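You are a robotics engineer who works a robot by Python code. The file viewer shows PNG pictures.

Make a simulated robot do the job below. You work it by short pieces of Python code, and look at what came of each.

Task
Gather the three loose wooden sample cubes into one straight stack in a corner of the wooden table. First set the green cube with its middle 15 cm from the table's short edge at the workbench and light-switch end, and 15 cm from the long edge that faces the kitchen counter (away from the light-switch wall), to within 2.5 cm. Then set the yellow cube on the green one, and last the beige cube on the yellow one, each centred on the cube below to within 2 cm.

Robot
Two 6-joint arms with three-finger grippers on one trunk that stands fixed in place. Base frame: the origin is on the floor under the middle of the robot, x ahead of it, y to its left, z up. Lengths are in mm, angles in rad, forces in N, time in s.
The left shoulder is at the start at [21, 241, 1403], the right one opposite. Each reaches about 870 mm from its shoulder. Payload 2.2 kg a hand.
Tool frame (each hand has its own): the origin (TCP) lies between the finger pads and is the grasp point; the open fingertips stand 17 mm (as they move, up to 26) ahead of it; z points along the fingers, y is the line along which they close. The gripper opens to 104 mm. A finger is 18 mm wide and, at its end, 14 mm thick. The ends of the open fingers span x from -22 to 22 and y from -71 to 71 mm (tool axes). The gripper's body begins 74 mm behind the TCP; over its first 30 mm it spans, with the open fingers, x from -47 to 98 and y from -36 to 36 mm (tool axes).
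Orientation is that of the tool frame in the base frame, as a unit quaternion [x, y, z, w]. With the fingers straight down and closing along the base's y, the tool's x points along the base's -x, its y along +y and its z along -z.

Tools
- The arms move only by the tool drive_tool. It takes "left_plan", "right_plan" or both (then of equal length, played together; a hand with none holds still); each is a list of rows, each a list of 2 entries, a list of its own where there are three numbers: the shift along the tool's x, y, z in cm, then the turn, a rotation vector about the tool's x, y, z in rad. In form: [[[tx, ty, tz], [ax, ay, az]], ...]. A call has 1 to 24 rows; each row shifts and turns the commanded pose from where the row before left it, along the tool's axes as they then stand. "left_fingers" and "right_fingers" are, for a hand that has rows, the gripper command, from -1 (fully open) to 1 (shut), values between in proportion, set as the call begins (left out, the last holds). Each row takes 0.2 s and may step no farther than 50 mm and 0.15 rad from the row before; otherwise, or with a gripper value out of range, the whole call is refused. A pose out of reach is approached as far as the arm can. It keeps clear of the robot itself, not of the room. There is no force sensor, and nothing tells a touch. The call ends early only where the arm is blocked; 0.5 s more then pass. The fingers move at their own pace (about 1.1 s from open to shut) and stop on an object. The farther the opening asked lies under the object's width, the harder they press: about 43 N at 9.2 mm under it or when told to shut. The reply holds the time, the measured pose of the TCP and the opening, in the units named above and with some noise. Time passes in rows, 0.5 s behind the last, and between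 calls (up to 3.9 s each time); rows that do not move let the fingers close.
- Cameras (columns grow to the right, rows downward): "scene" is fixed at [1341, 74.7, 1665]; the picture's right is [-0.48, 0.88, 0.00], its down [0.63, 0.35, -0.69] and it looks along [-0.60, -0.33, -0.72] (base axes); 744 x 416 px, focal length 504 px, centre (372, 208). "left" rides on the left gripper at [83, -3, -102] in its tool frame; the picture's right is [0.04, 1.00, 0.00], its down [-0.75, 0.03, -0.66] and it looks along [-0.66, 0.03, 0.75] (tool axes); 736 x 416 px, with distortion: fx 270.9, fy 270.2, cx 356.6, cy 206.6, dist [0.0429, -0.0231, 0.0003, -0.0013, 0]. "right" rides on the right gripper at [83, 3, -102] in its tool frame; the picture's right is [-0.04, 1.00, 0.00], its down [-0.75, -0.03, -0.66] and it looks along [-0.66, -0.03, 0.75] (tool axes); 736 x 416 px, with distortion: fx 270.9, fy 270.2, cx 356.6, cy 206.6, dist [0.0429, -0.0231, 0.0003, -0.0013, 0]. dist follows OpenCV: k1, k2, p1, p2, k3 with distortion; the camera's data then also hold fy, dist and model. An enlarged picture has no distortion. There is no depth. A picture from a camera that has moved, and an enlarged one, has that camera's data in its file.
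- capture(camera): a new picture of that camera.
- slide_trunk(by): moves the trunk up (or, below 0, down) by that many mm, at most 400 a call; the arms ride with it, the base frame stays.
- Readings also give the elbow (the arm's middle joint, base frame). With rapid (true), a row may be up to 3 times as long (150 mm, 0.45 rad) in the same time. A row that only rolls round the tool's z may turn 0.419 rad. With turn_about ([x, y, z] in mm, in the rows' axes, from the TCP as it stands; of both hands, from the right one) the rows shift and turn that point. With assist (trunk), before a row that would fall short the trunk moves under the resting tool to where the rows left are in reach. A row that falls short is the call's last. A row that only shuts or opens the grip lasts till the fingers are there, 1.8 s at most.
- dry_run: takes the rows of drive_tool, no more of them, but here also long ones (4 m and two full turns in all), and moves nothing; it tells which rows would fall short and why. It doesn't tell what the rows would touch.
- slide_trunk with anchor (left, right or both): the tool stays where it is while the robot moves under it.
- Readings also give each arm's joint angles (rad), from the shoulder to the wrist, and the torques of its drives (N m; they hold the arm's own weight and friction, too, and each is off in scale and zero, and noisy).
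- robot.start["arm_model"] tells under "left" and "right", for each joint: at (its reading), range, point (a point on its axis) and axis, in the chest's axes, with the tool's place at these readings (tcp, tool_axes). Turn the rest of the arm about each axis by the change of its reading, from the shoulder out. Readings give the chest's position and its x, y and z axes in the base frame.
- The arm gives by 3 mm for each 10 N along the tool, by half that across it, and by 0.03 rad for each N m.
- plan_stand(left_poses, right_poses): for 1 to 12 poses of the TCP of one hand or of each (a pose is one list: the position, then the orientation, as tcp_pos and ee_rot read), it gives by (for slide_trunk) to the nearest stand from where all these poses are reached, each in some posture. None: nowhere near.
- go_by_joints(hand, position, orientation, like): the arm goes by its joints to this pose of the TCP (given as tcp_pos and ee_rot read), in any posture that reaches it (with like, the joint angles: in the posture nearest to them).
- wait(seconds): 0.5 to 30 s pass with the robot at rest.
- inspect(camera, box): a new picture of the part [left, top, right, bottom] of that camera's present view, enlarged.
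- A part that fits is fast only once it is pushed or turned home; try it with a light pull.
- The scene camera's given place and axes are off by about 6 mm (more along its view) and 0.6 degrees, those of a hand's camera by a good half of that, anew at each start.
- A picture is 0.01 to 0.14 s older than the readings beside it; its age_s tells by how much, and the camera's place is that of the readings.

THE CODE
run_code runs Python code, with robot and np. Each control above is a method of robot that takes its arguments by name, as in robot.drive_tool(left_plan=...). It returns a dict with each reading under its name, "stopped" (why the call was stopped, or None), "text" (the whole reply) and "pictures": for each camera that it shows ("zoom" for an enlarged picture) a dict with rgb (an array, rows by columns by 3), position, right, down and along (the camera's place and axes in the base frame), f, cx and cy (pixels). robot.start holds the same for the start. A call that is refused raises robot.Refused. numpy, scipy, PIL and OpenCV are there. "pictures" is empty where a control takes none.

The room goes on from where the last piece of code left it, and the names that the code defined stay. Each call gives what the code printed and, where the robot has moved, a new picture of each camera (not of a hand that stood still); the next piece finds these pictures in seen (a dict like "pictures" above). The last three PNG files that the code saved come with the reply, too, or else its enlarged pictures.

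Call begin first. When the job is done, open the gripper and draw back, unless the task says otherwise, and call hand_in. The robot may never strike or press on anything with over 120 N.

Request:
begin()

```text
The code runs in /workdir/runs/start0.
time: 0.0
left_tcp_pos: [501.0, 242.0, 996.8]
left_ee_rot: [0.0, 1.0, -0.001, 0.001]
left_width: 104.1
left_joint angles: [0.459, 0.0, 0.0, 1.538, 0.0, -1.991, 0.0]
left_joint torques: [17.46, -0.31, 0.41, 7.66, 0.03, -0.18, 0.13]
left_elbow: [199.6, 242.8, 1104.5]
right_tcp_pos: [292.6, -346.1, 996.6]
right_ee_rot: [-0.001, 1.0, 0.0, -0.001]
right_width: 104.1
right_joint angles: [-0.175, 0.641, 0.0, 2.217, 0.672, -1.909, 0.391]
right_joint torques: [5.69, 5.66, 0.46, 7.42, 0.1, -0.01, -0.02]
right_elbow: [-0.8, -444.9, 1128.6]
trunk travel left (down, up): [-595.0, 147.0]
chest position: [2.7, 0.7, 1402.8]
chest axes: [[1.0, 0.0004, -0.0052], [-0.0004, 1.0, 0.0001], [0.0052, -0.0001, 1.0]]
at 0 s; pictures: scene, right, left
```

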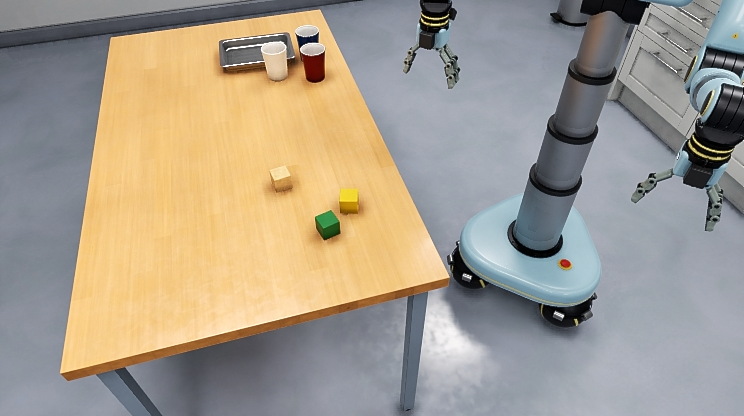

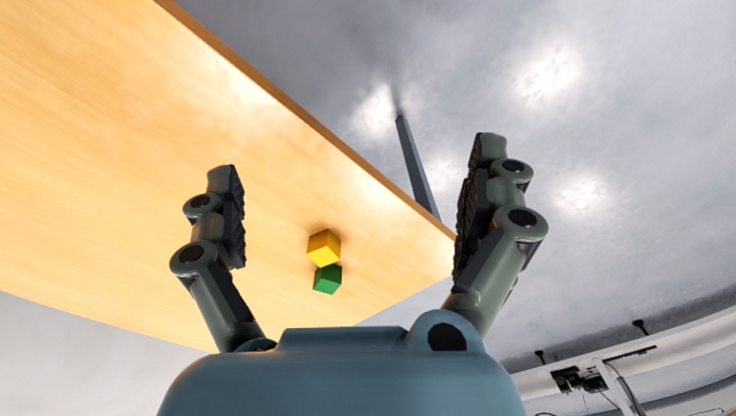

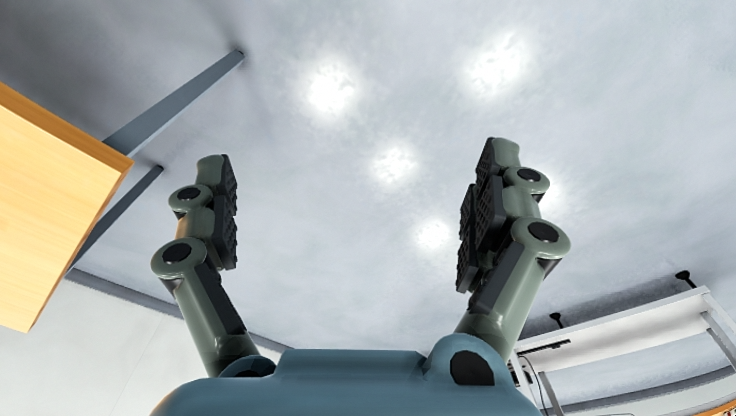

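```python
import numpy as np, cv2
from PIL import Image
s=robot.start
print(s.keys())
for k,v in s['pictures'].items():
    print(k,{a:(b if a!='rgb' else b.shape) for a,b in v.items()})
print(s['arm_model'])
for k,v in s['pictures'].items():
    Image.fromarray(v['rgb']).resize((v['rgb'].shape[1]*2,v['rgb'].shape[0]*2),Image.LANCZOS).save(f'{k}0.png')
```

```text
dict_keys(['stopped', 'text', 'time', 'left_tcp_pos', 'left_ee_rot', 'left_width', 'left_joint angles', 'left_joint torques', 'left_elbow', 'right_tcp_pos', 'right_ee_rot', 'right_width', 'right_joint angles', 'right_joint torques', 'right_elbow', 'trunk travel left (down, up)', 'chest position', 'chest axes', 'pictures', 'arm_model'])
scene {'position': array([1341. ,   74.7, 1665. ]), 'right': array([-0.4838,  0.8752,  0.    ]), 'down': array([ 0.6325,  0.3496, -0.6912]), 'along': array([-0.6049, -0.3344, -0.7227]), 'f': 504.1, 'cx': 372.0, 'cy': 208.0, 'age_s': 0.09, 'rgb': (416, 744, 3)}
right {'position': array([ 210.3, -344.8, 1099.5]), 'right': array([ 0.0407,  0.9991, -0.0013]), 'down': array([ 0.7538, -0.0298,  0.6564]), 'along': array([ 0.6558, -0.0277, -0.7544]), 'f': 270.9, 'cx': 356.6, 'cy': 206.6, 'fy': 270.2, 'dist': array([ 0.0429, -0.0231,  0.0003, -0.0013,  0.    ]), 'model': 'radial', 'age_s': 0.021, 'rgb': (416, 736, 3)}
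left {'position': array([ 417.7,  237.7, 1098.8]), 'right': array([-4.240e-02,  9.991e-01,  3.000e-04]), 'down': array([0.7536, 0.0317, 0.6566]), 'along': array([ 0.656 ,  0.028 , -0.7543]), 'f': 270.9, 'cx': 356.6, 'cy': 206.6, 'fy': 270.2, 'dist': array([ 0.0429, -0.0231,  0.0003, -0.0013,  0.    ]), 'model': 'radial', 'age_s': 0.036, 'rgb': (416, 736, 3)}
{'left': {'at': [0.45832, 0.0, 0.0, 1.53764, 0.0, -1.99107, 0.0], 'range': [[-1.15192, 2.96706], [-0.40143, 2.56563], [0.0, 0.0], [0.03491, 2.51327], [-2.86234, 2.86234], [-2.00713, 2.00713], [-3.00197, 3.00197]], 'point': [[19.6, 170.3, 0.2], [19.6, 241.3, 0.2], [65.2, 241.3, -92.1], [198.8, 241.3, -294.0], [303.7, 241.3, -279.9], [499.9, 241.3, -191.0], [500.2, 241.3, -246.0]], 'axis': [[0.0, -1.0, 0.0001], [0.8967, 0.0, 0.4427], [0.0, 0.0, 0.0], [0.0, -1.0, 0.0001], [-0.9108, 0.0, -0.4128], [0.0, -1.0, 0.0], [-0.0052, 0.0, 1.0]], 'slides': [False, False, False, False, False, False, False], 'tcp': [501.0, 241.3, -403.1], 'tool_axes': [[-1.0, 0.0, -0.0052], [0.0, 1.0, 0.0], [0.0052, 0.0, -1.0]]}, 'right': {'at': [-0.17488, 0.64019, 0.0, 2.21692, 0.67248, -1.90991, 0.39043], 'range': [[-1.15192, 2.96706], [-0.40143, 2.56563], [0.0, 0.0], [0.03491, 2.51327], [-2.86234, 2.86234], [-2.00713, 2.00713], [-3.00197, 3.00197]], 'point': [[19.6, -170.1, 0.3], [19.6, -241.1, 0.3], [5.2, -302.6, -81.0], [1.7, -446.1, -276.1], [104.6, -424.1, -264.3], [292.1, -346.7, -191.7], [292.3, -346.7, -246.7]], 'axis': [[0.0, -1.0, 0.0001], [-0.9848, 0.0, 0.1737], [0.0, 0.0, 0.0], [0.1037, -0.802, 0.5883], [0.8701, 0.3597, 0.3369], [0.3813, -0.9245, 0.0022], [0.005, -0.0003, -1.0]], 'slides': [False, False, False, False, False, False, False], 'tcp': [293.1, -346.7, -403.9], 'tool_axes': [[-1.0, -0.0008, -0.005], [-0.0008, 1.0, -0.0003], [0.005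, -0.0003, -1.0]]}}
at 0 s; pictures: scene0.png, right0.png, left0.png
```

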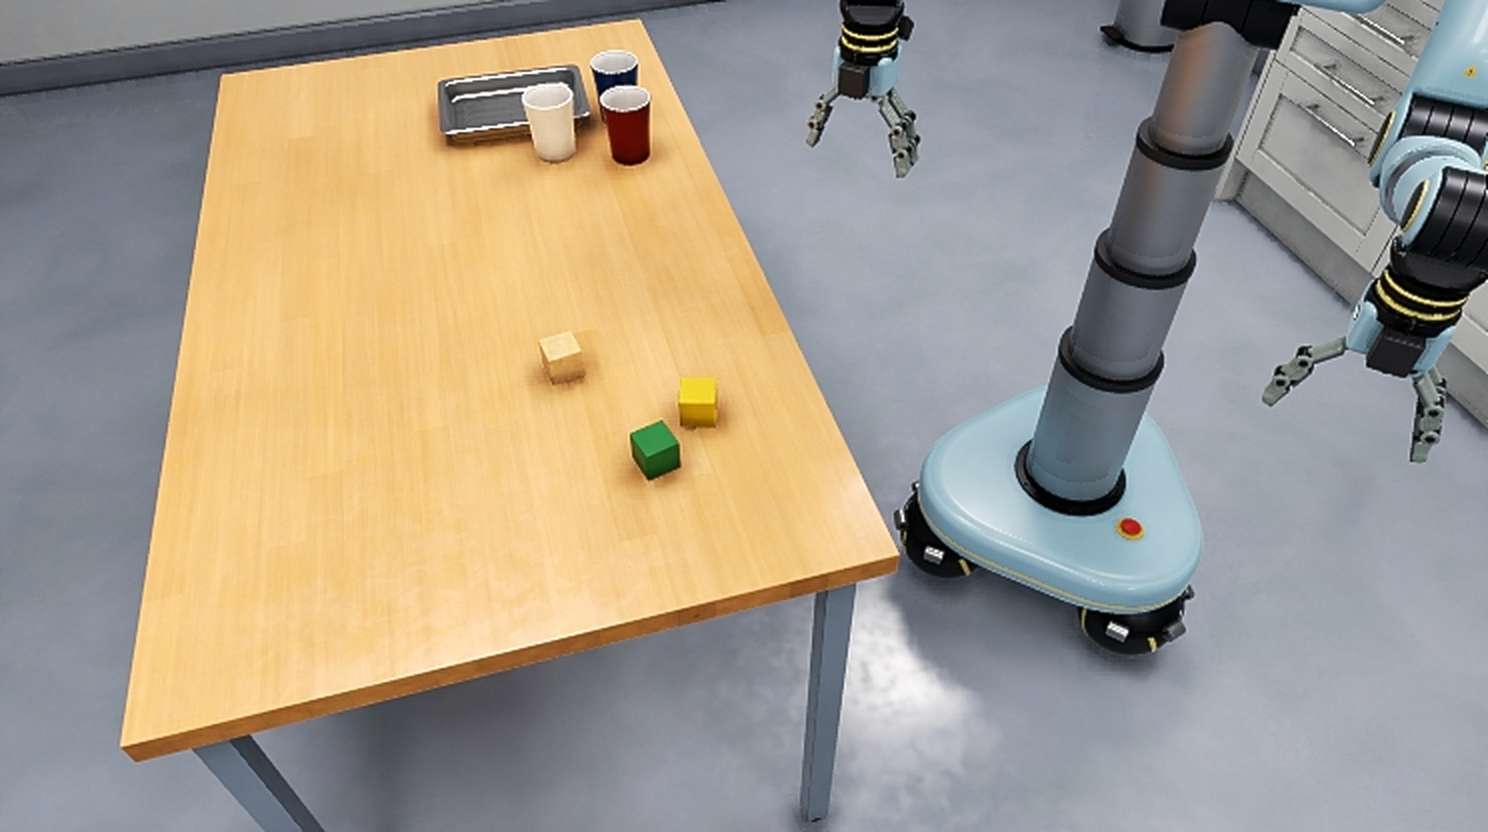

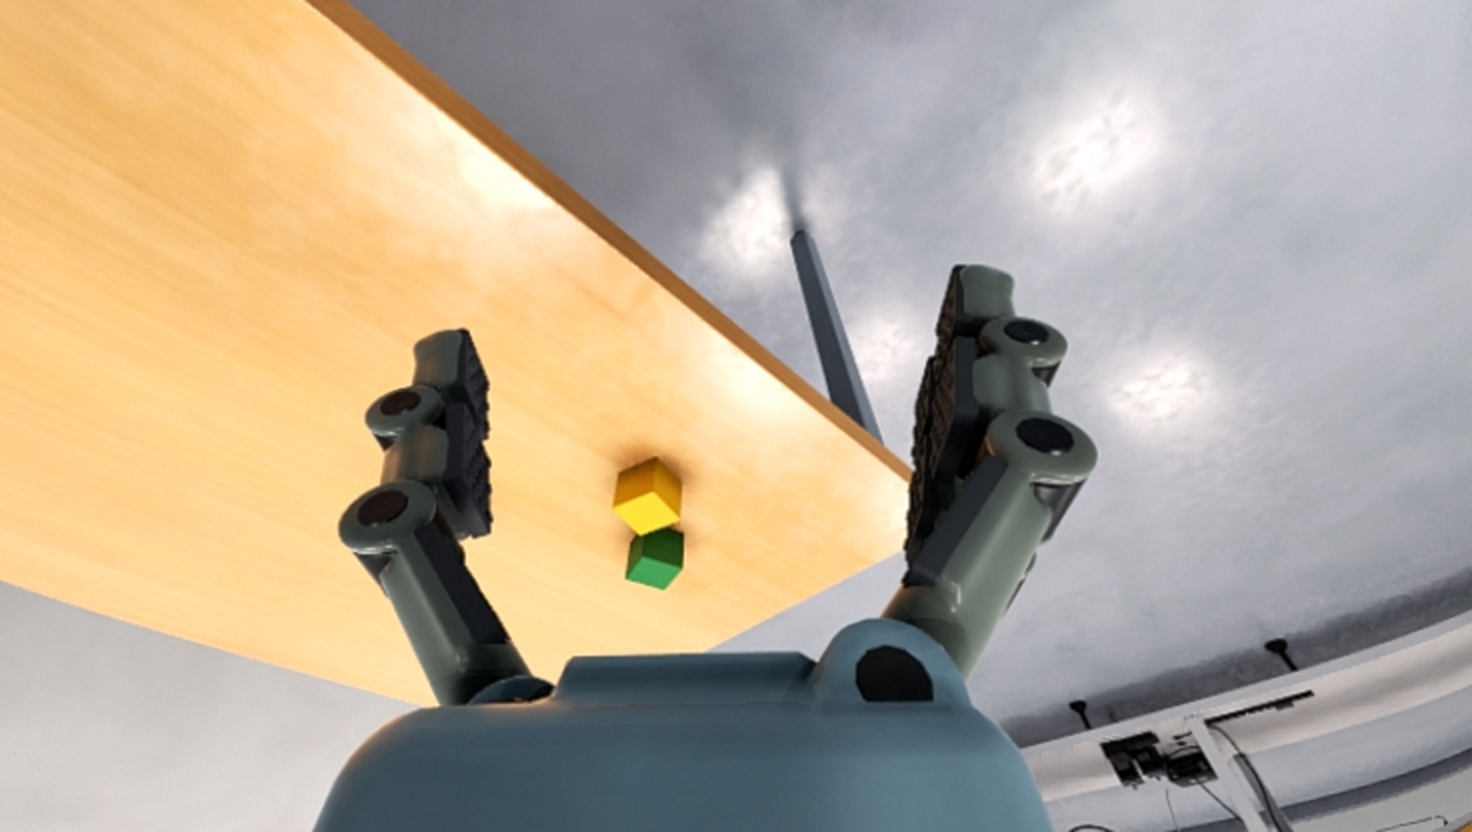

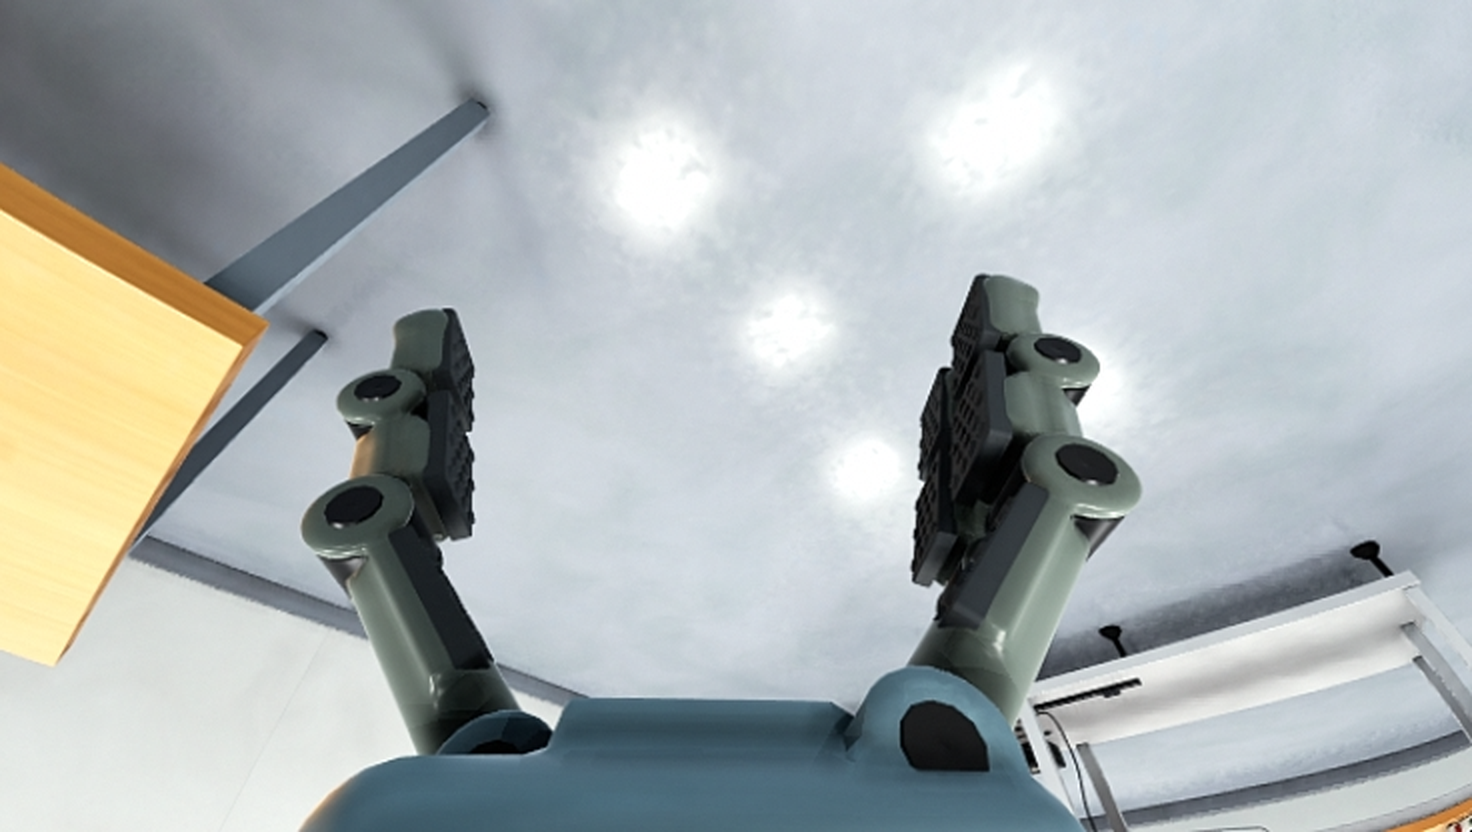

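```python
from scipy.spatial.transform import Rotation as Rot
np.set_printoptions(precision=3,suppress=True,linewidth=150)
def ray(p,u,v):
    if 'dist' in p and p['dist'] is not None and np.any(np.array(p['dist'])!=0):
        K=np.array([[p['f'],0,p['cx']],[0,p.get('fy',p['f']),p['cy']],[0,0,1]])
        x,y=cv2.undistortPointsIter(np.array([[[u,v]]],float),K,np.array(p['dist'],float),None,None,(3,100,1e-9))[0,0]
    else:
        x=(u-p['cx'])/p['f']; y=(v-p['cy'])/p.get('fy',p['f'])
    d=x*np.array(p['right'])+y*np.array(p['down'])+np.array(p['along'])
    return np.array(p['position'],float),d/np.linalg.norm(d)
def onz(p,u,v,z):
    o,d=ray(p,u,v); return o+d*(z-o[2])/d[2]
def tri(obs):
    A=np.zeros((3,3));b=np.zeros(3)
    rs=[ray(*o) for o in obs]
    for o,d in rs:
        M=np.eye(3)-np.outer(d,d);A+=M;b+=M@o
    X=np.linalg.solve(A,b)
    return X,[np.linalg.norm(np.cross(X-o,d)) for o,d in rs]
def proj(p,X):
    X=np.atleast_2d(X)-np.array(p['position'])
    c=np.stack([X@p['right'],X@p['down'],X@p['along']],1)
    K=np.array([[p['f'],0,p['cx']],[0,p.get('fy',p['f']),p['cy']],[0,0,1]])
    dist=np.array(p['dist'],float) if 'dist' in p and p['dist'] is not None else np.zeros(5)
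    return cv2.projectPoints(c.astype(float),np.zeros(3),np.zeros(3),K,dist)[0][:,0]
P0=s['pictures']
print(tri([(P0['scene'],449.5,278.5),(P0['left'],122.5,173)]))
print(tri([(P0['scene'],61,373),(P0['left'],28,332)]))
print('yellow top',tri([(P0['scene'],349,194),(P0['right'],323,255)]))
print('green top',tri([(P0['scene'],327,219),(P0['right'],326,286)]))
z=robot.inspect(camera='scene',box=[250,150,390,250])
print(z['text'])
Z1=z['pictures']['zoom']
print({a:(b if a!='rgb' else b.shape) for a,b in Z1.items()})
```

```text
(array([ 672.457, -100.901,  745.402]), [np.float64(7.165697353810611), np.float64(7.165697353810677)])
(array([1243.558, -665.972,  742.124]), [np.float64(1.4460721837045272), np.float64(1.4460721837044426)])
yellow top (array([ 590.374, -413.447,  787.328]), [np.float64(8.032787350698769), np.float64(8.032787350698731)])
green top (array([ 687.297, -417.741,  787.248]), [np.float64(9.48840178667759), np.float64(9.488401786677695)])
4.16 times; it has an f, cx and cy of its own
{'position': array([1341. ,   74.7, 1665. ]), 'right': array([-0.484,  0.875,  0.   ]), 'down': array([ 0.632,  0.35 , -0.691]), 'along': array([-0.605, -0.334, -0.723]), 'f': 2097.2, 'cx': 588.3, 'cy': 241.3, 'age_s': 0.09, 'rgb': (416, 744, 3)}
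at 0 s; pictures: 002_zoom.png
```

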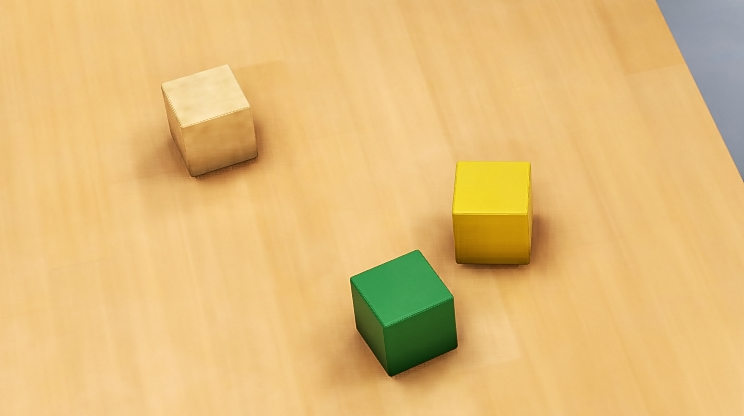

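```python
state={k:v for k,v in s.items() if k!='pictures'}
cmd={h:(np.array(s[h+'_tcp_pos'],float),Rot.from_quat(s[h+'_ee_rot'])) for h in('left','right')}
def upd(r):
    for k,v in r.items():
        if k!='pictures': state[k]=v
    return r
def rows_to(p0,R0,p1,R1,step=30,astep=0.12,nmin=1):
    rv=(R0.inv()*R1).as_rotvec()
    n=max(nmin,int(np.ceil(np.linalg.norm(p1-p0)/step)),int(np.ceil(np.linalg.norm(rv)/astep)))
    rows=[];R=R0
    for i in range(n):
        rows.append([(R.inv().apply((p1-p0)/n)/10).tolist(),(rv/n).tolist()])
        R=R*Rot.from_rotvec(rv/n)
    return rows
def show(h):
    R=Rot.from_quat(state[h+'_ee_rot'])
    print(h,'t',state['time'],'pos',np.array(state[h+'_tcp_pos']),'z',R.apply([0,0,1]),'y',R.apply([0,1,0]),'w',state[h+'_width'],'q',state[h+'_joint angles'],'stop',state['stopped'])
def cur(h): return np.array(state[h+'_tcp_pos'],float),Rot.from_quat(state[h+'_ee_rot'])
def move(h,p=None,R=None,fingers=None,step=30,astep=0.12,dry=False,frommeas=False,**kw):
    p0,R0=cur(h) if frommeas else cmd[h]
    p=p0 if p is None else np.array(p,float); R=R0 if R is None else R
    rows=rows_to(p0,R0,p,R,step,astep)
    if dry:
        rr=rows if len(rows)<=24 else rows_to(p0,R0,p,R,np.linalg.norm(p-p0)/20+1,np.linalg.norm((R0.inv()*R).as_rotvec())/20+.01)
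        r=robot.dry_run(**{h+'_plan':rr}); print(r['text']); return r
    for i in range(0,len(rows),24):
        a={h+'_plan':rows[i:i+24]}
        if fingers is not None: a[h+'_fingers']=fingers
        r=upd(robot.drive_tool(**a,**kw))
        if r['stopped']:
            print('STOPPED',r['text']); cmd[h]=cur(h); return r
    cmd[h]=(p,R); show(h)
    e=np.linalg.norm(cur(h)[0]-p)
    if e>4: print('ERR',e,r['text'])
    return r
def Rdown(yaw=0,tilt=0):
    # yaw about base z; tilt: fingers lean towards the (yawed) +x
    return Rot.from_euler('z',yaw,degrees=True)*Rot.from_euler('y',-tilt,degrees=True)*Rot.from_quat([0,1,0,0])
print(Rdown(0,60).as_matrix())
move('left',[560,300,1150],Rdown(0,60),dry=True)
```

```text
[[-0.5    0.     0.866]
 [ 0.     1.     0.   ]
 [-0.866  0.    -0.5  ]]
every row is in reach
at 0 s; pictures: scene
```

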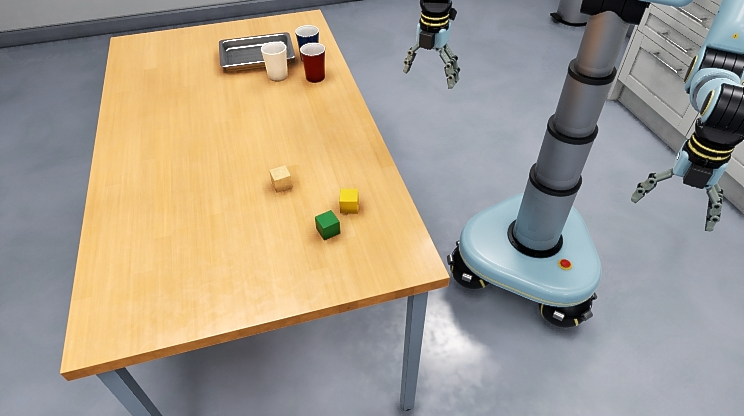

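```python
r=move('left',[560,300,1150],Rdown(0,55))
c=robot.capture(camera='left')['pictures']['left']
L1=c
Image.fromarray(c['rgb'][::-1,::-1]).resize((1472,832),Image.LANCZOS).save('a.png')
```

```text
left t 2.1 pos [ 563.1  299.7 1148.8] z [ 0.817  0.    -0.577] y [0. 1. 0.] w 104.1 q [0.25, 0.26, 0.0, 2.053, 0.201, -1.328, 0.122] stop None
at 2 s; pictures: scene, left, a.png
```

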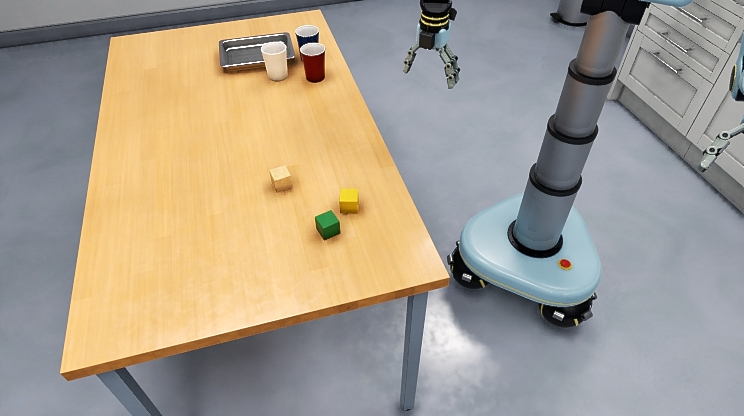

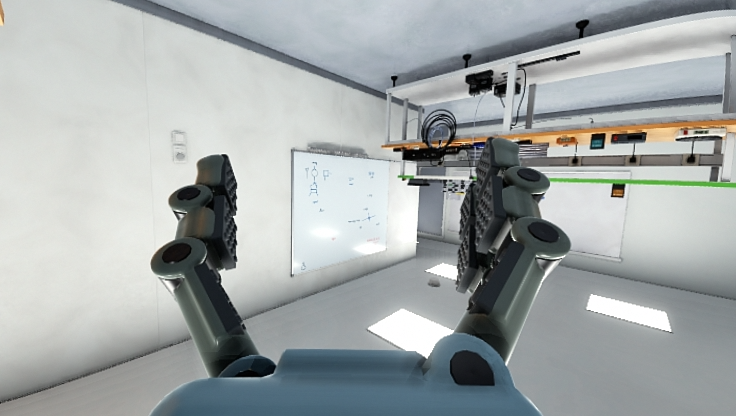

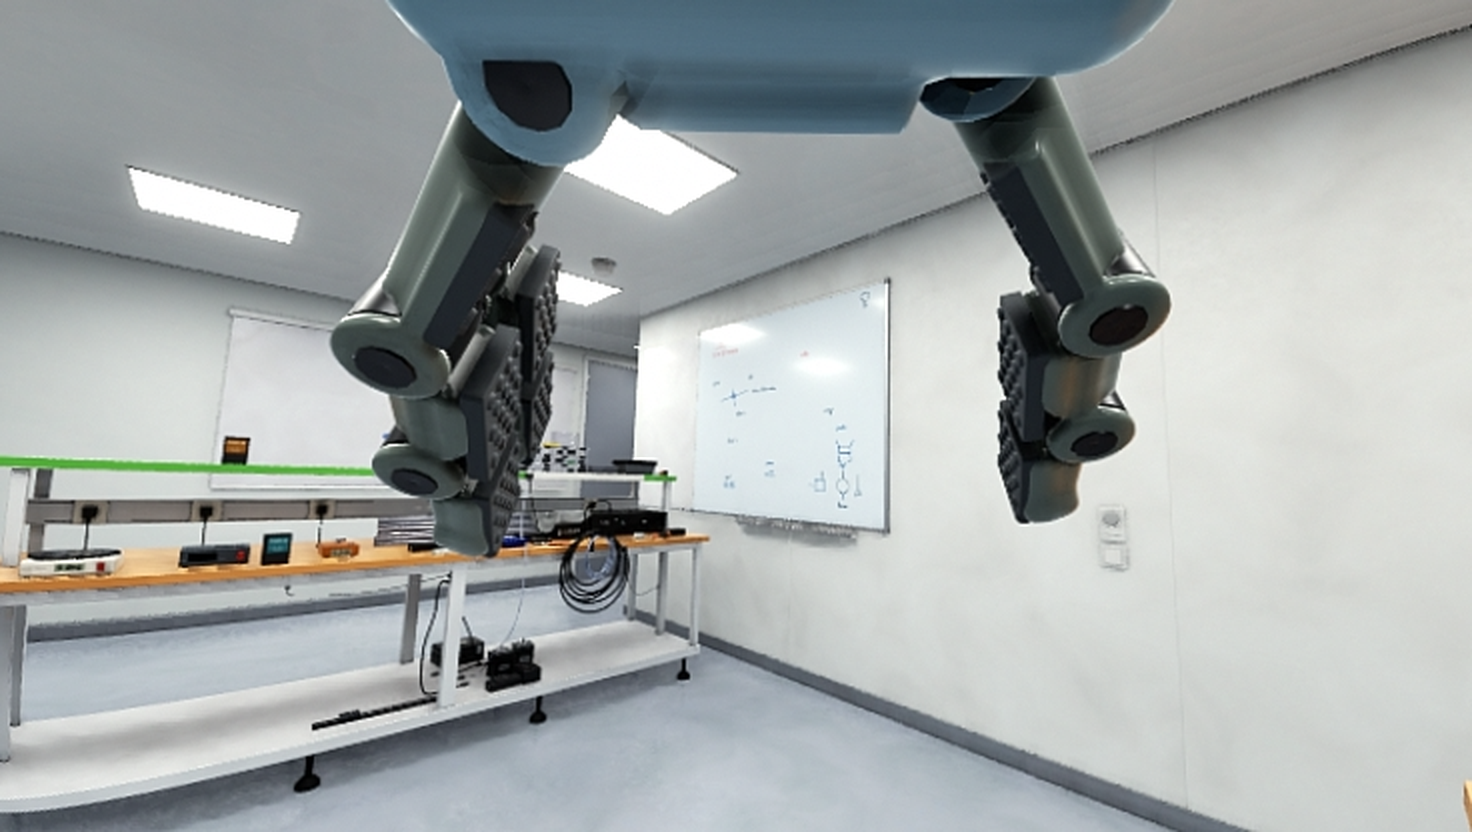

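```python
tops={'green':[(350,278),(418,249.5),(453.5,296),(385,326)],'yellow':[(456,162),(530.5,162.5),(528.5,213.5),(452.5,213.5)],'beige':[(161,84),(228,65),(250,106),(182,127)]}
for zt in (790,795):
  for k,t in tops.items():
    Q=np.array([onz(Z1,u,v,zt) for u,v in t])
    e=np.roll(Q,-1,0)-Q
    print(zt,k,Q.mean(0),np.linalg.norm(e,axis=1),np.degrees(np.arctan2(e[:,1],e[:,0]))%90)
for zt in (745,750):
    C=np.array([onz(P0['scene'],u,v,zt) for u,v in [(449.5,278.5),(61,373),(110.5,37),(320,9.5)]])
    e=np.roll(C,-1,0)-C
    print(C,np.linalg.norm(e,axis=1),np.degrees(np.arctan2(e[:,1],e[:,0])))
for yaw in (-45,-25,0,20):
    print(yaw,robot.plan_stand(right_poses=[[*p,*Rdown(yaw).as_quat()] for p in ([673,-312,770],[673,-312,950],[687,-418,770],[590,-413,770],[620,-580,770])])['text'])
```

```text
790 green [ 691.007 -405.233  790.   ] [43.514 42.293 43.376 42.615] [59.776 60.313 60.199 60.496]
790 yellow [ 597.719 -401.394  790.   ] [44.635 42.804 44.44  43.233] [28.381 28.459 28.933 28.719]
790 beige [ 613.823 -597.972  790.   ] [43.371 42.029 43.605 43.111] [53.136 54.357 54.564 54.034]
795 green [ 694.722 -402.491  795.   ] [43.265 42.052 43.128 42.372] [59.776 60.313 60.199 60.496]
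795 yellow [ 601.966 -398.674  795.   ] [44.38  42.559 44.186 42.986] [28.381 28.459 28.933 28.719]
795 beige [ 617.978 -594.128  795.   ] [43.123 41.788 43.356 42.865] [53.136 54.357 54.564 54.034]
[[  677.614   -94.795   745.   ]
 [ 1244.635  -662.041   745.   ]
 [  269.774 -1634.4     745.   ]
 [ -300.927 -1073.638   745.   ]] [ 802.048 1376.894  800.096 1384.08 ] [ -45.011 -135.074  135.503   45.009]
[[  681.219   -93.874   750.   ]
 [ 1245.159  -658.037   750.   ]
 [  275.595 -1625.111   750.   ]
 [ -292.004 -1067.397   750.   ]] [ 797.689 1369.411  795.747 1376.558] [ -45.011 -135.074  135.503   45.009]
-45 by: None
-25 by: None
0 by: None
20 by: None
at 2 s; pictures: scene
```

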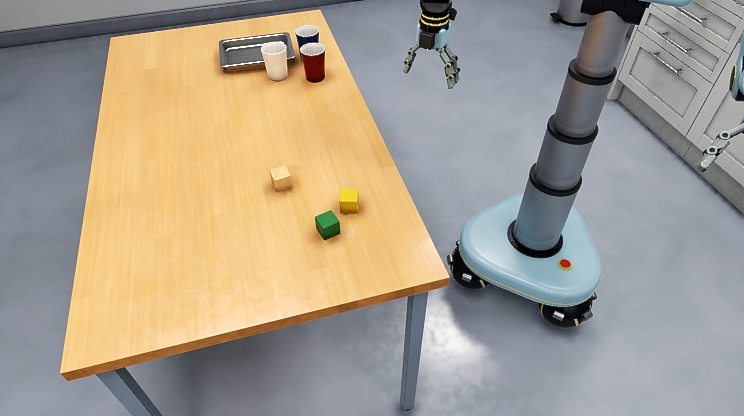

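```python
def Rt(yaw,tilt,flip=False):
    R=Rdown(yaw,tilt)
    return R*Rot.from_euler('z',180,degrees=True) if flip else R
def ps(poses,h='right'):
    return robot.plan_stand(**{h+'_poses':[[*map(float,p),*R.as_quat().tolist()] for p,R in poses]})['text']
for name,p,yaws in [('green',[690,-408,770],[-30]),('goal',[676,-308,770],[-45,-30,0]),('goal3',[676,-308,900],[-45,-30,0]),('yellow',[596,-404,770],[28.5,-61.5]),('beige',[613,-600,770],[-36])]:
  for yaw in yaws:
    for flip in (False,True):
        print(name,yaw,flip,[ (t,ps([(p,Rt(yaw,t,flip))])) for t in (0,10,20,30,40)])
```

```text
green -30 False [(0, 'by: None'), (10, 'by: -400.0'), (20, 'by: -400.0'), (30, 'by: -500.0'), (40, 'by: -400.0')]
green -30 True [(0, 'by: None'), (10, 'by: -400.0'), (20, 'by: -400.0'), (30, 'by: -500.0'), (40, 'by: -400.0')]
goal -45 False [(0, 'by: None'), (10, 'by: -300.0'), (20, 'by: -400.0'), (30, 'by: -400.0'), (40, 'by: -400.0')]
goal -45 True [(0, 'by: None'), (10, 'by: -300.0'), (20, 'by: -400.0'), (30, 'by: -400.0'), (40, 'by: -400.0')]
goal -30 False [(0, 'by: None'), (10, 'by: -300.0'), (20, 'by: -400.0'), (30, 'by: -400.0'), (40, 'by: -300.0')]
goal -30 True [(0, 'by: None'), (10, 'by: -300.0'), (20, 'by: -400.0'), (30, 'by: -400.0'), (40, 'by: -300.0')]
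goal 0 False [(0, 'by: None'), (10, 'by: -300.0'), (20, 'by: -400.0'), (30, 'by: -400.0'), (40, 'by: -300.0')]
goal 0 True [(0, 'by: None'), (10, 'by: None'), (20, 'by: None'), (30, 'by: None'), (40, 'by: None')]
goal3 -45 False [(0, 'by: None'), (10, 'by: -300.0'), (20, 'by: -300.0'), (30, 'by: -300.0'), (40, 'by: -300.0')]
goal3 -45 True [(0, 'by: None'), (10, 'by: -300.0'), (20, 'by: -300.0'), (30, 'by: -300.0'), (40, 'by: -300.0')]
goal3 -30 False [(0, 'by: None'), (10, 'by: -300.0'), (20, 'by: -300.0'), (30, 'by: -300.0'), (40, 'by: -300.0')]
goal3 -30 True [(0, 'by: None'), (10, 'by: -300.0'), (20, 'by: -300.0'), (30, 'by: -300.0'), (40, 'by: -300.0')]
goal3 0 False [(0, 'by: None'), (10, 'by: -300.0'), (20, 'by: -300.0'), (30, 'by: -300.0'), (40, 'by: -200.0')]
goal3 0 True [(0, 'by: None'), (10, 'by: None'), (20, 'by: None'), (30, 'by: None'), (40, 'by: 0.0')]
yellow 28.5 False [(0, 'by: -300.0'), (10, 'by: -300.0'), (20, 'by: -300.0'), (30, 'by: -300.0'), (40, 'by: -300.0')]
yellow 28.5 True [(0, 'by: -300.0'), (10, 'by: -300.0'), (20, 'by: -300.0'), (30, 'by: -300.0'), (40, 'by: -300.0')]
yellow -61.5 False [(0, 'by: -300.0'), (10, 'by: -300.0'), (20, 'by: -300.0'), (30, 'by: -300.0'), (40, 'by: -300.0')]
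yellow -61.5 True [(0, 'by: -300.0'), (10, 'by: -300.0'), (20, 'by: -300.0'), (30, 'by: -300.0'), (40, 'by: -300.0')]
beige -36 False [(0, 'by: -500.0'), (10, 'by: -500.0'), (20, 'by: -500.0'), (30, 'by: -500.0'), (40, 'by: -400.0')]
beige -36 True [(0, 'by: -500.0'), (10, 'by: -500.0'), (20, 'by: -500.0'), (30, 'by: -500.0'), (40, 'by: -400.0')]
at 2 s; pictures: scene
```

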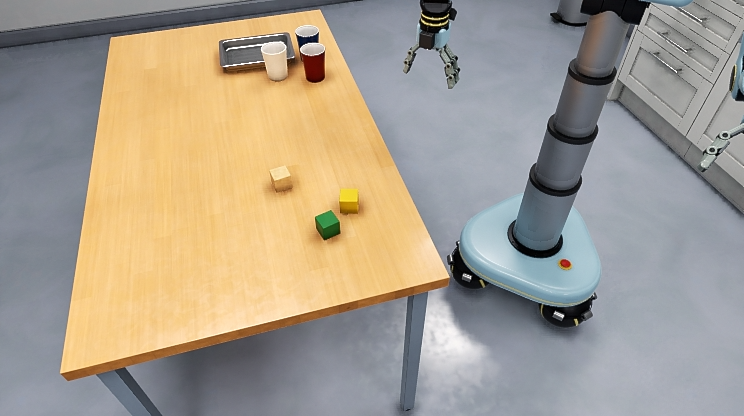

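```python
from scipy.optimize import least_squares
AM=s['arm_model']
def fk(h,q,chest=None,axes=None):
    m=AM[h]; chest=np.array(state['chest position'] if chest is None else chest); A=np.array(state['chest axes'] if axes is None else axes).T
    R=np.eye(3);t=np.zeros(3);pts=[]
    for i in range(7):
        a=np.array(m['axis'][i]);pt=np.array(m['point'][i])
        pts.append(chest+A@(R@pt+t))
        if np.linalg.norm(a)<.5: continue
        Ri=Rot.from_rotvec(a/np.linalg.norm(a)*(q[i]-m['at'][i])).as_matrix()
        t=t+R@(pt-Ri@pt);R=R@Ri
    return chest+A@(R@np.array(m['tcp'])+t),Rot.from_matrix(A@R@np.array(m['tool_axes']).T),np.array(pts)
def ik(h,p,R,q0=None,chest=None,axes=None):
    q0=np.array(state[h+'_joint angles'] if q0 is None else q0);idx=[0,1,3,4,5,6]
    rg=np.array(AM[h]['range'])[idx]
    def f(x):
        q=np.zeros(7);q[idx]=x
        pp,RR,_=fk(h,q,chest,axes)
        return np.r_[pp-p,200*(RR*R.inv()).as_rotvec()]
    o=least_squares(f,np.clip(q0[idx],rg[:,0]+1e-3,rg[:,1]-1e-3),bounds=(rg[:,0],rg[:,1]))
    q=np.zeros(7);q[idx]=o.x
    return q,np.linalg.norm(o.fun),fk(h,q,chest,axes)[2]
print(fk('left',state['left_joint angles'])[0],state['left_tcp_pos'])
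for dz in (-250,-300,-350,-400):
  ch=np.array(state['chest position'])+[0,0,dz]
  for p,R in [([690,-408,770],Rt(-30,20)),([690,-408,900],Rt(-30,20)),([676,-308,770],Rt(-30,20)),([676,-308,930],Rt(-30,20)),([596,-404,770],Rt(28,20)),([596,-404,770],Rt(-62,20)),([613,-600,770],Rt(-36,20))]:
    q,e,pts=ik('right',np.array(p),R,chest=ch); print(dz,p,q,round(e,1),pts[3])
move('right',[560,-380,1100],Rt(-15,30),dry=True)
```

```text
[ 563.564  299.708 1150.526] [563.1, 299.7, 1148.8]
-250 [690, -408, 770] [ 0.967  0.215  0.     0.64  -0.    -1.286  0.366] 0.0 [ 314.655 -313.544  986.17 ]
-250 [690, -408, 900] [ 1.047  0.235  0.     0.896  0.004 -1.62   0.34 ] 0.0 [ 325.786 -320.116 1010.902]
-250 [676, -308, 770] [ 0.837  0.056  0.     0.911 -0.124 -1.435  0.486] 0.0 [ 296.038 -259.47   944.72 ]
-250 [676, -308, 930] [ 1.     0.062  0.     1.116 -0.127 -1.799  0.429] 0.0 [ 326.172 -261.443  992.091]
-250 [596, -404, 770] [ 0.605  0.423  0.     1.215  0.564 -1.558 -0.611] 0.0 [ 224.115 -381.135  911.953]
-250 [596, -404, 770] [ 0.662  0.207  0.     1.203 -0.123 -1.67   0.947] 0.0 [ 251.446 -310.717  905.593]
-250 [613, -600, 770] [ 0.891  0.541  0.     0.636  0.26  -1.253  0.212] 0.0 [ 269.45  -416.857  990.519]
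-300 [690, -408, 770] [ 0.973  0.225  0.     0.784  0.007 -1.436  0.358] 0.0 [ 315.139 -316.836  938.515]
-300 [690, -408, 900] [ 1.12   0.237  0.     0.916 -0.007 -1.71   0.325] 0.0 [ 335.161 -320.767  983.382]
-300 [676, -308, 770] [ 0.867  0.059  0.     1.014 -0.122 -1.566  0.466] 0.0 [ 302.061 -260.373  902.973]
-300 [676, -308, 930] [ 1.085  0.062  0.     1.116 -0.134 -1.882  0.412] 0.0 [ 338.729 -261.437  968.457]
-300 [596, -404, 770] [ 0.649  0.447  0.     1.298  0.583 -1.674 -0.565] 0.0 [ 232.434 -388.532  873.793]
-300 [596, -404, 770] [ 0.707  0.218  0.     1.286 -0.12  -1.794  0.918] 0.0 [ 261.734 -314.401  866.664]
-300 [613, -600, 770] [ 0.894  0.568  0.     0.78   0.272 -1.4    0.23 ] 0.0 [ 266.01  -424.779  944.169]
-350 [690, -408, 770] [ 1.013  0.232  0.     0.867  0.007 -1.557  0.348] 0.0 [ 320.889 -319.194  900.4  ]
-350 [690, -408, 900] [ 1.209  0.236  0.     0.901 -0.024 -1.782  0.308] 0.0 [ 344.738 -320.282  961.884]
-350 [676, -308, 770] [ 0.917  0.061  0.     1.079 -0.123 -1.681  0.449] 0.0 [ 311.809 -261.033  867.439]
-350 [676, -308, 930] [ 1.183  0.061  0.     1.086 -0.142 -1.948  0.397] 0.0 [ 350.395 -261.112  950.062]
-350 [596, -404, 770] [ 0.712  0.465  0.     1.352  0.6   -1.784 -0.529] 0.0 [ 244.717 -394.021  839.546]
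-350 [596, -404, 770] [ 0.769  0.226  0.     1.341 -0.124 -1.906  0.888] 0.0 [ 275.504 -317.134  832.418]
-350 [613, -600, 770] [ 0.934  0.588  0.     0.864  0.271 -1.521  0.233] 0.0 [ 269.267 -430.45   906.359]
-400 [690, -408, 770] [ 1.074  0.236  0.     0.908  0.    -1.658  0.335] 0.0 [ 329.416 -320.512  869.166]
-400 [690, -408, 900] [ 1.316  0.231  0.     0.85  -0.047 -1.834  0.29 ] 0.0 [ 352.976 -318.691  946.66 ]
-400 [676, -308, 770] [ 0.985  0.062  0.     1.113 -0.126 -1.781  0.432] 0.0 [ 323.671 -261.406  837.448]
-400 [676, -308, 930] [ 1.294  0.059  0.     1.026 -0.153 -1.998  0.384] 0.0 [ 359.813 -260.494  937.023]
-400 [596, -404, 770] [ 0.792  0.475  0.     1.381  0.609 -1.888 -0.502] 0.0 [ 259.99  -397.144  809.188]
-400 [596, -404, 770] [ 0.846  0.231  0.     1.37  -0.136 -2.007  0.854] 0.0 [ 291.49  -318.688  802.846]
-400 [613, -600, 770] [ 1.001  0.599  0.     0.905  0.256 -1.624  0.224] 0.0 [ 276.801 -433.616  874.508]
every row is in reach
at 2 s; pictures: scene
```

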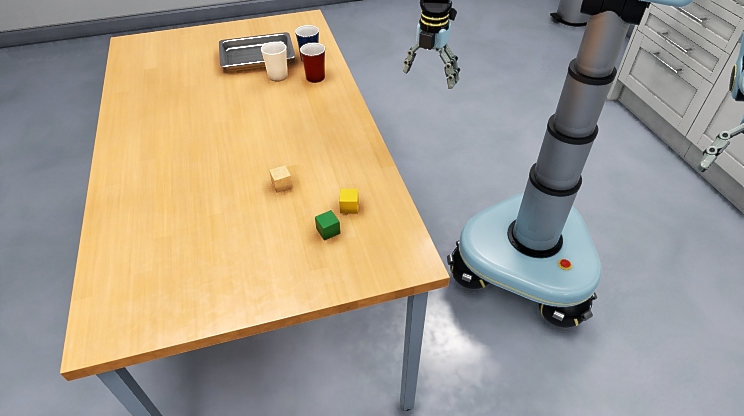

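```python
r=move('right',[540,-380,1180],Rt(-15,25))
V=[robot.capture(camera='right')['pictures']['right']]
```

```text
right t 5.0 pos [ 541.7 -381.7 1178.9] z [ 0.409 -0.108 -0.906] y [0.263 0.965 0.004] w 104.1 q [0.592, 0.417, 0.0, 1.836, 0.332, -1.984, 0.311] stop None
at 5 s; pictures: scene, right
```

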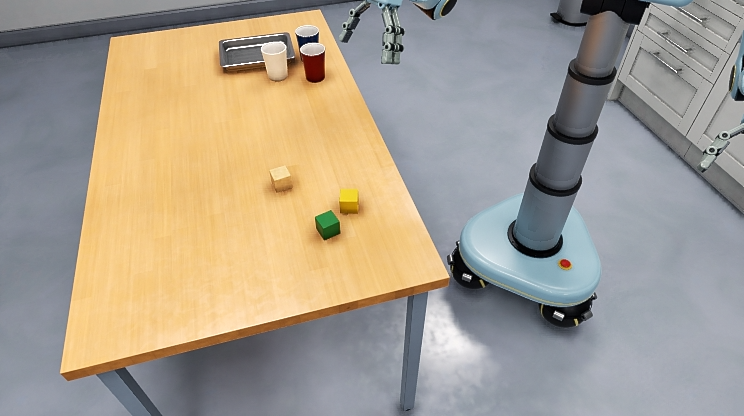

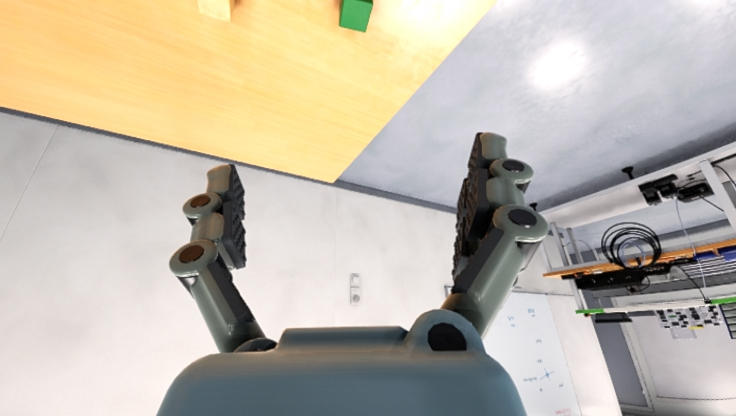

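```python
r=upd(robot.slide_trunk(by=-260)); print(r['text'])
for h in cmd: cmd[h]=cur(h)
V.append(robot.capture(camera='right')['pictures']['right'])
```

```text
time: 8.7
left_tcp_pos: [560.9, 297.9, 890.3]
left_ee_rot: [0.001, 0.887, 0.001, 0.461]
left_width: 104.1
left_joint angles: [0.269, 0.293, 0.0, 2.14, 0.209, -1.339, 0.159]
left_joint torques: [12.81, 3.79, 0.53, 7.31, -0.1, 1.26, 0.1]
left_elbow: [130.2, 338.9, 821.2]
right_tcp_pos: [541.3, -382.4, 919.6]
right_ee_rot: [0.129, 0.968, -0.028, 0.215]
right_width: 104.1
right_joint angles: [0.62, 0.466, 0.0, 1.929, 0.391, -2.007, 0.365]
right_joint torques: [14.29, 4.03, 0.46, 6.72, -0.14, 0.77, 0.02]
right_elbow: [224.2, -398.3, 894.4]
trunk travel left (down, up): [-335.0, 407.0]
chest position: [24.2, 0.2, 1144.6]
chest axes: [[0.9957, 0.0, -0.0922], [0.0, 1.0, 0.0001], [0.0922, -0.0001, 0.9957]]
at 9 s; pictures: scene, right, left
```

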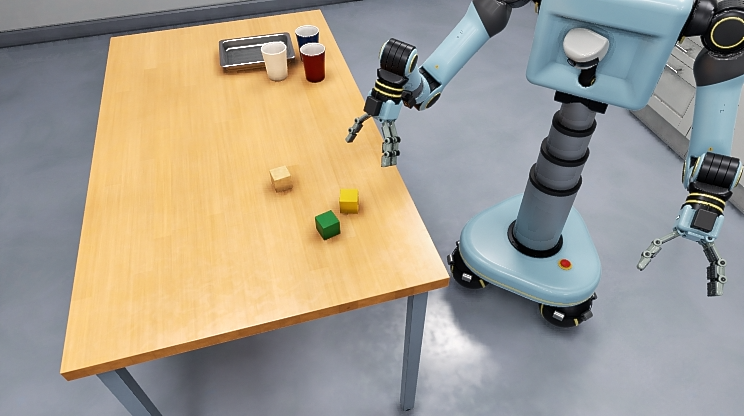

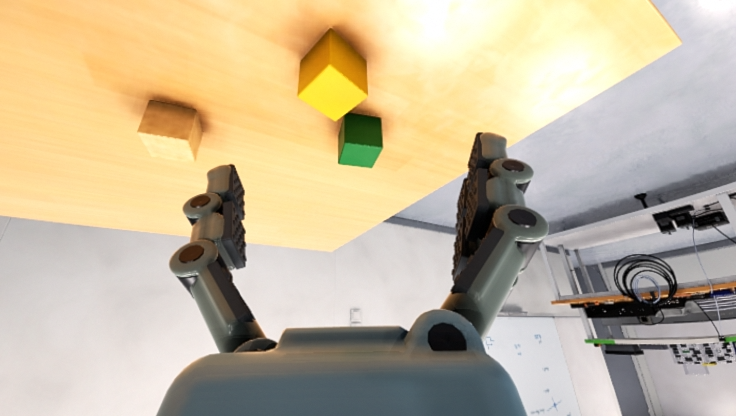

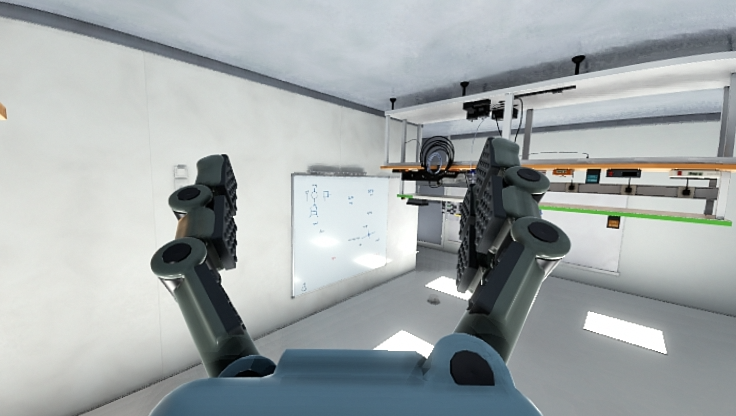

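```python
def cap(h='right'):
    r=robot.capture(camera=h); p=r['pictures'][h]; return p
def big(p,name,box=None,k=2):
    im=p['rgb']
    if box: im=im[box[1]:box[3],box[0]:box[2]]
    Image.fromarray(im).resize((im.shape[1]*k,im.shape[0]*k),Image.LANCZOS).save(name)
for p,R in [([600,-300,880],Rt(-30,18)),([600,-500,880],Rt(10,18)),([640,-380,860],Rt(-30,18))]:
    q,e,pts=ik('right',np.array(p),R); print(q,e,pts[3])
move('right',[600,-300,880],Rt(-30,18)); robot.wait(seconds=0.5); V.append(cap()); big(V[-1],'v2.png')
move('right',[600,-500,880],Rt(10,18)); robot.wait(seconds=0.5); V.append(cap()); big(V[-1],'v3.png')
big(V[1],'v1.png')
```

```text
[ 0.777  0.073  0.     1.6   -0.098 -2.005  0.432] 2.6824119488968654e-12 [ 283.919 -265.683  897.23 ]
[ 0.82   0.628  0.     1.288  0.631 -1.765 -0.323] 1.8633221814054922e-12 [ 251.387 -442.394  955.924]
[ 0.86   0.241  0.     1.337  0.059 -1.825  0.404] 2.666248903966268e-13 [ 297.172 -322.698  924.392]
right t 9.3 pos [ 545.8 -375.   914.9] z [ 0.408 -0.115 -0.906] y [0.279 0.96  0.003] w 104.1 q [0.625, 0.424, 0.0, 1.915, 0.337, -2.007, 0.358] stop None
ERR 98.89716881690802 time: 9.3
left_tcp_pos: [559.9, 298.0, 889.7]
left_ee_rot: [0.001, 0.887, 0.001, 0.461]
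left_width: 104.1
left_joint angles: [0.269, 0.29, 0.0, 2.14, 0.208, -1.34, 0.157]
left_joint torques: [12.84, 4.1, 0.43, 7.59, -0.22, 1.18, 0.08]
left_elbow: [130.7, 338.5, 824.8]
right_tcp_pos: [545.8, -375.0, 914.9]
right_ee_rot: [0.138, 0.966, -0.029, 0.215]
right_width: 104.1
right_joint angles: [0.625, 0.424, 0.0, 1.915, 0.337, -2.007, 0.358]
right_joint torques: [14.54, 4.15, 0.55, 7.41, -0.03, 0.79, 0.02]
right_elbow: [227.4, -383.1, 886.3]
right hand out of reach, approached as far as the arm can: row 1 (row 1: joint 5 at its end (1 is at the shoulder); short by 19.0 mm and 0.052 rad)
right joints allow a turn about the tool's z of: [2.618, -3.316]
trunk travel left (down, up): [-335.0, 407.0]
chest position: [23.9, -0.0, 1144.5]
chest axes: [[0.9958, 0.0, -0.0919], [0.0001, 1.0, 0.0003], [0.0919, -0.0003, 0.9958]]
right t 11.7 pos [ 592.8 -571.4  926.3] z [ 0.39   0.104 -0.915] y [-0.407  0.911 -0.07 ] w 104.1 q [0.89, 0.791, 0.0, 1.166, 0.82, -1.696, -0.684] stop None
ERR 85.40193206245391 time: 11.7
left_tcp_pos: [559.8, 298.4, 889.3]
left_ee_rot: [0.001, 0.887, 0.001, 0.461]
left_width: 104.1
left_joint angles: [0.269, 0.291, 0.0, 2.14, 0.208, -1.339, 0.157]
left_joint torques: [13.55, 3.33, 0.47, 7.38, -0.23, 1.11, 0.05]
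left_elbow: [128.8, 338.4, 823.5]
right_tcp_pos: [592.8, -571.4, 926.3]
right_ee_rot: [-0.211, 0.956, 0.009, 0.206]
right_width: 104.1
right_joint angles: [0.89, 0.791, 0.0, 1.166, 0.82, -1.696, -0.684]
right_joint torques: [15.77, 7.69, 0.44, 7.96, 0.33, 0.64, 0.01]
right_elbow: [238.0, -484.5, 998.4]
right joints allow a turn about the tool's z of: [3.665, -2.269]
trunk travel left (down, up): [-335.0, 407.0]
chest position: [24.0, 0.2, 1144.5]
chest axes: [[0.9958, 0.0, -0.092], [0.0, 1.0, 0.0001], [0.092, -0.0001, 0.9958]]
at 12 s; pictures: scene, right, v2.png, v3.png, v1.png
```

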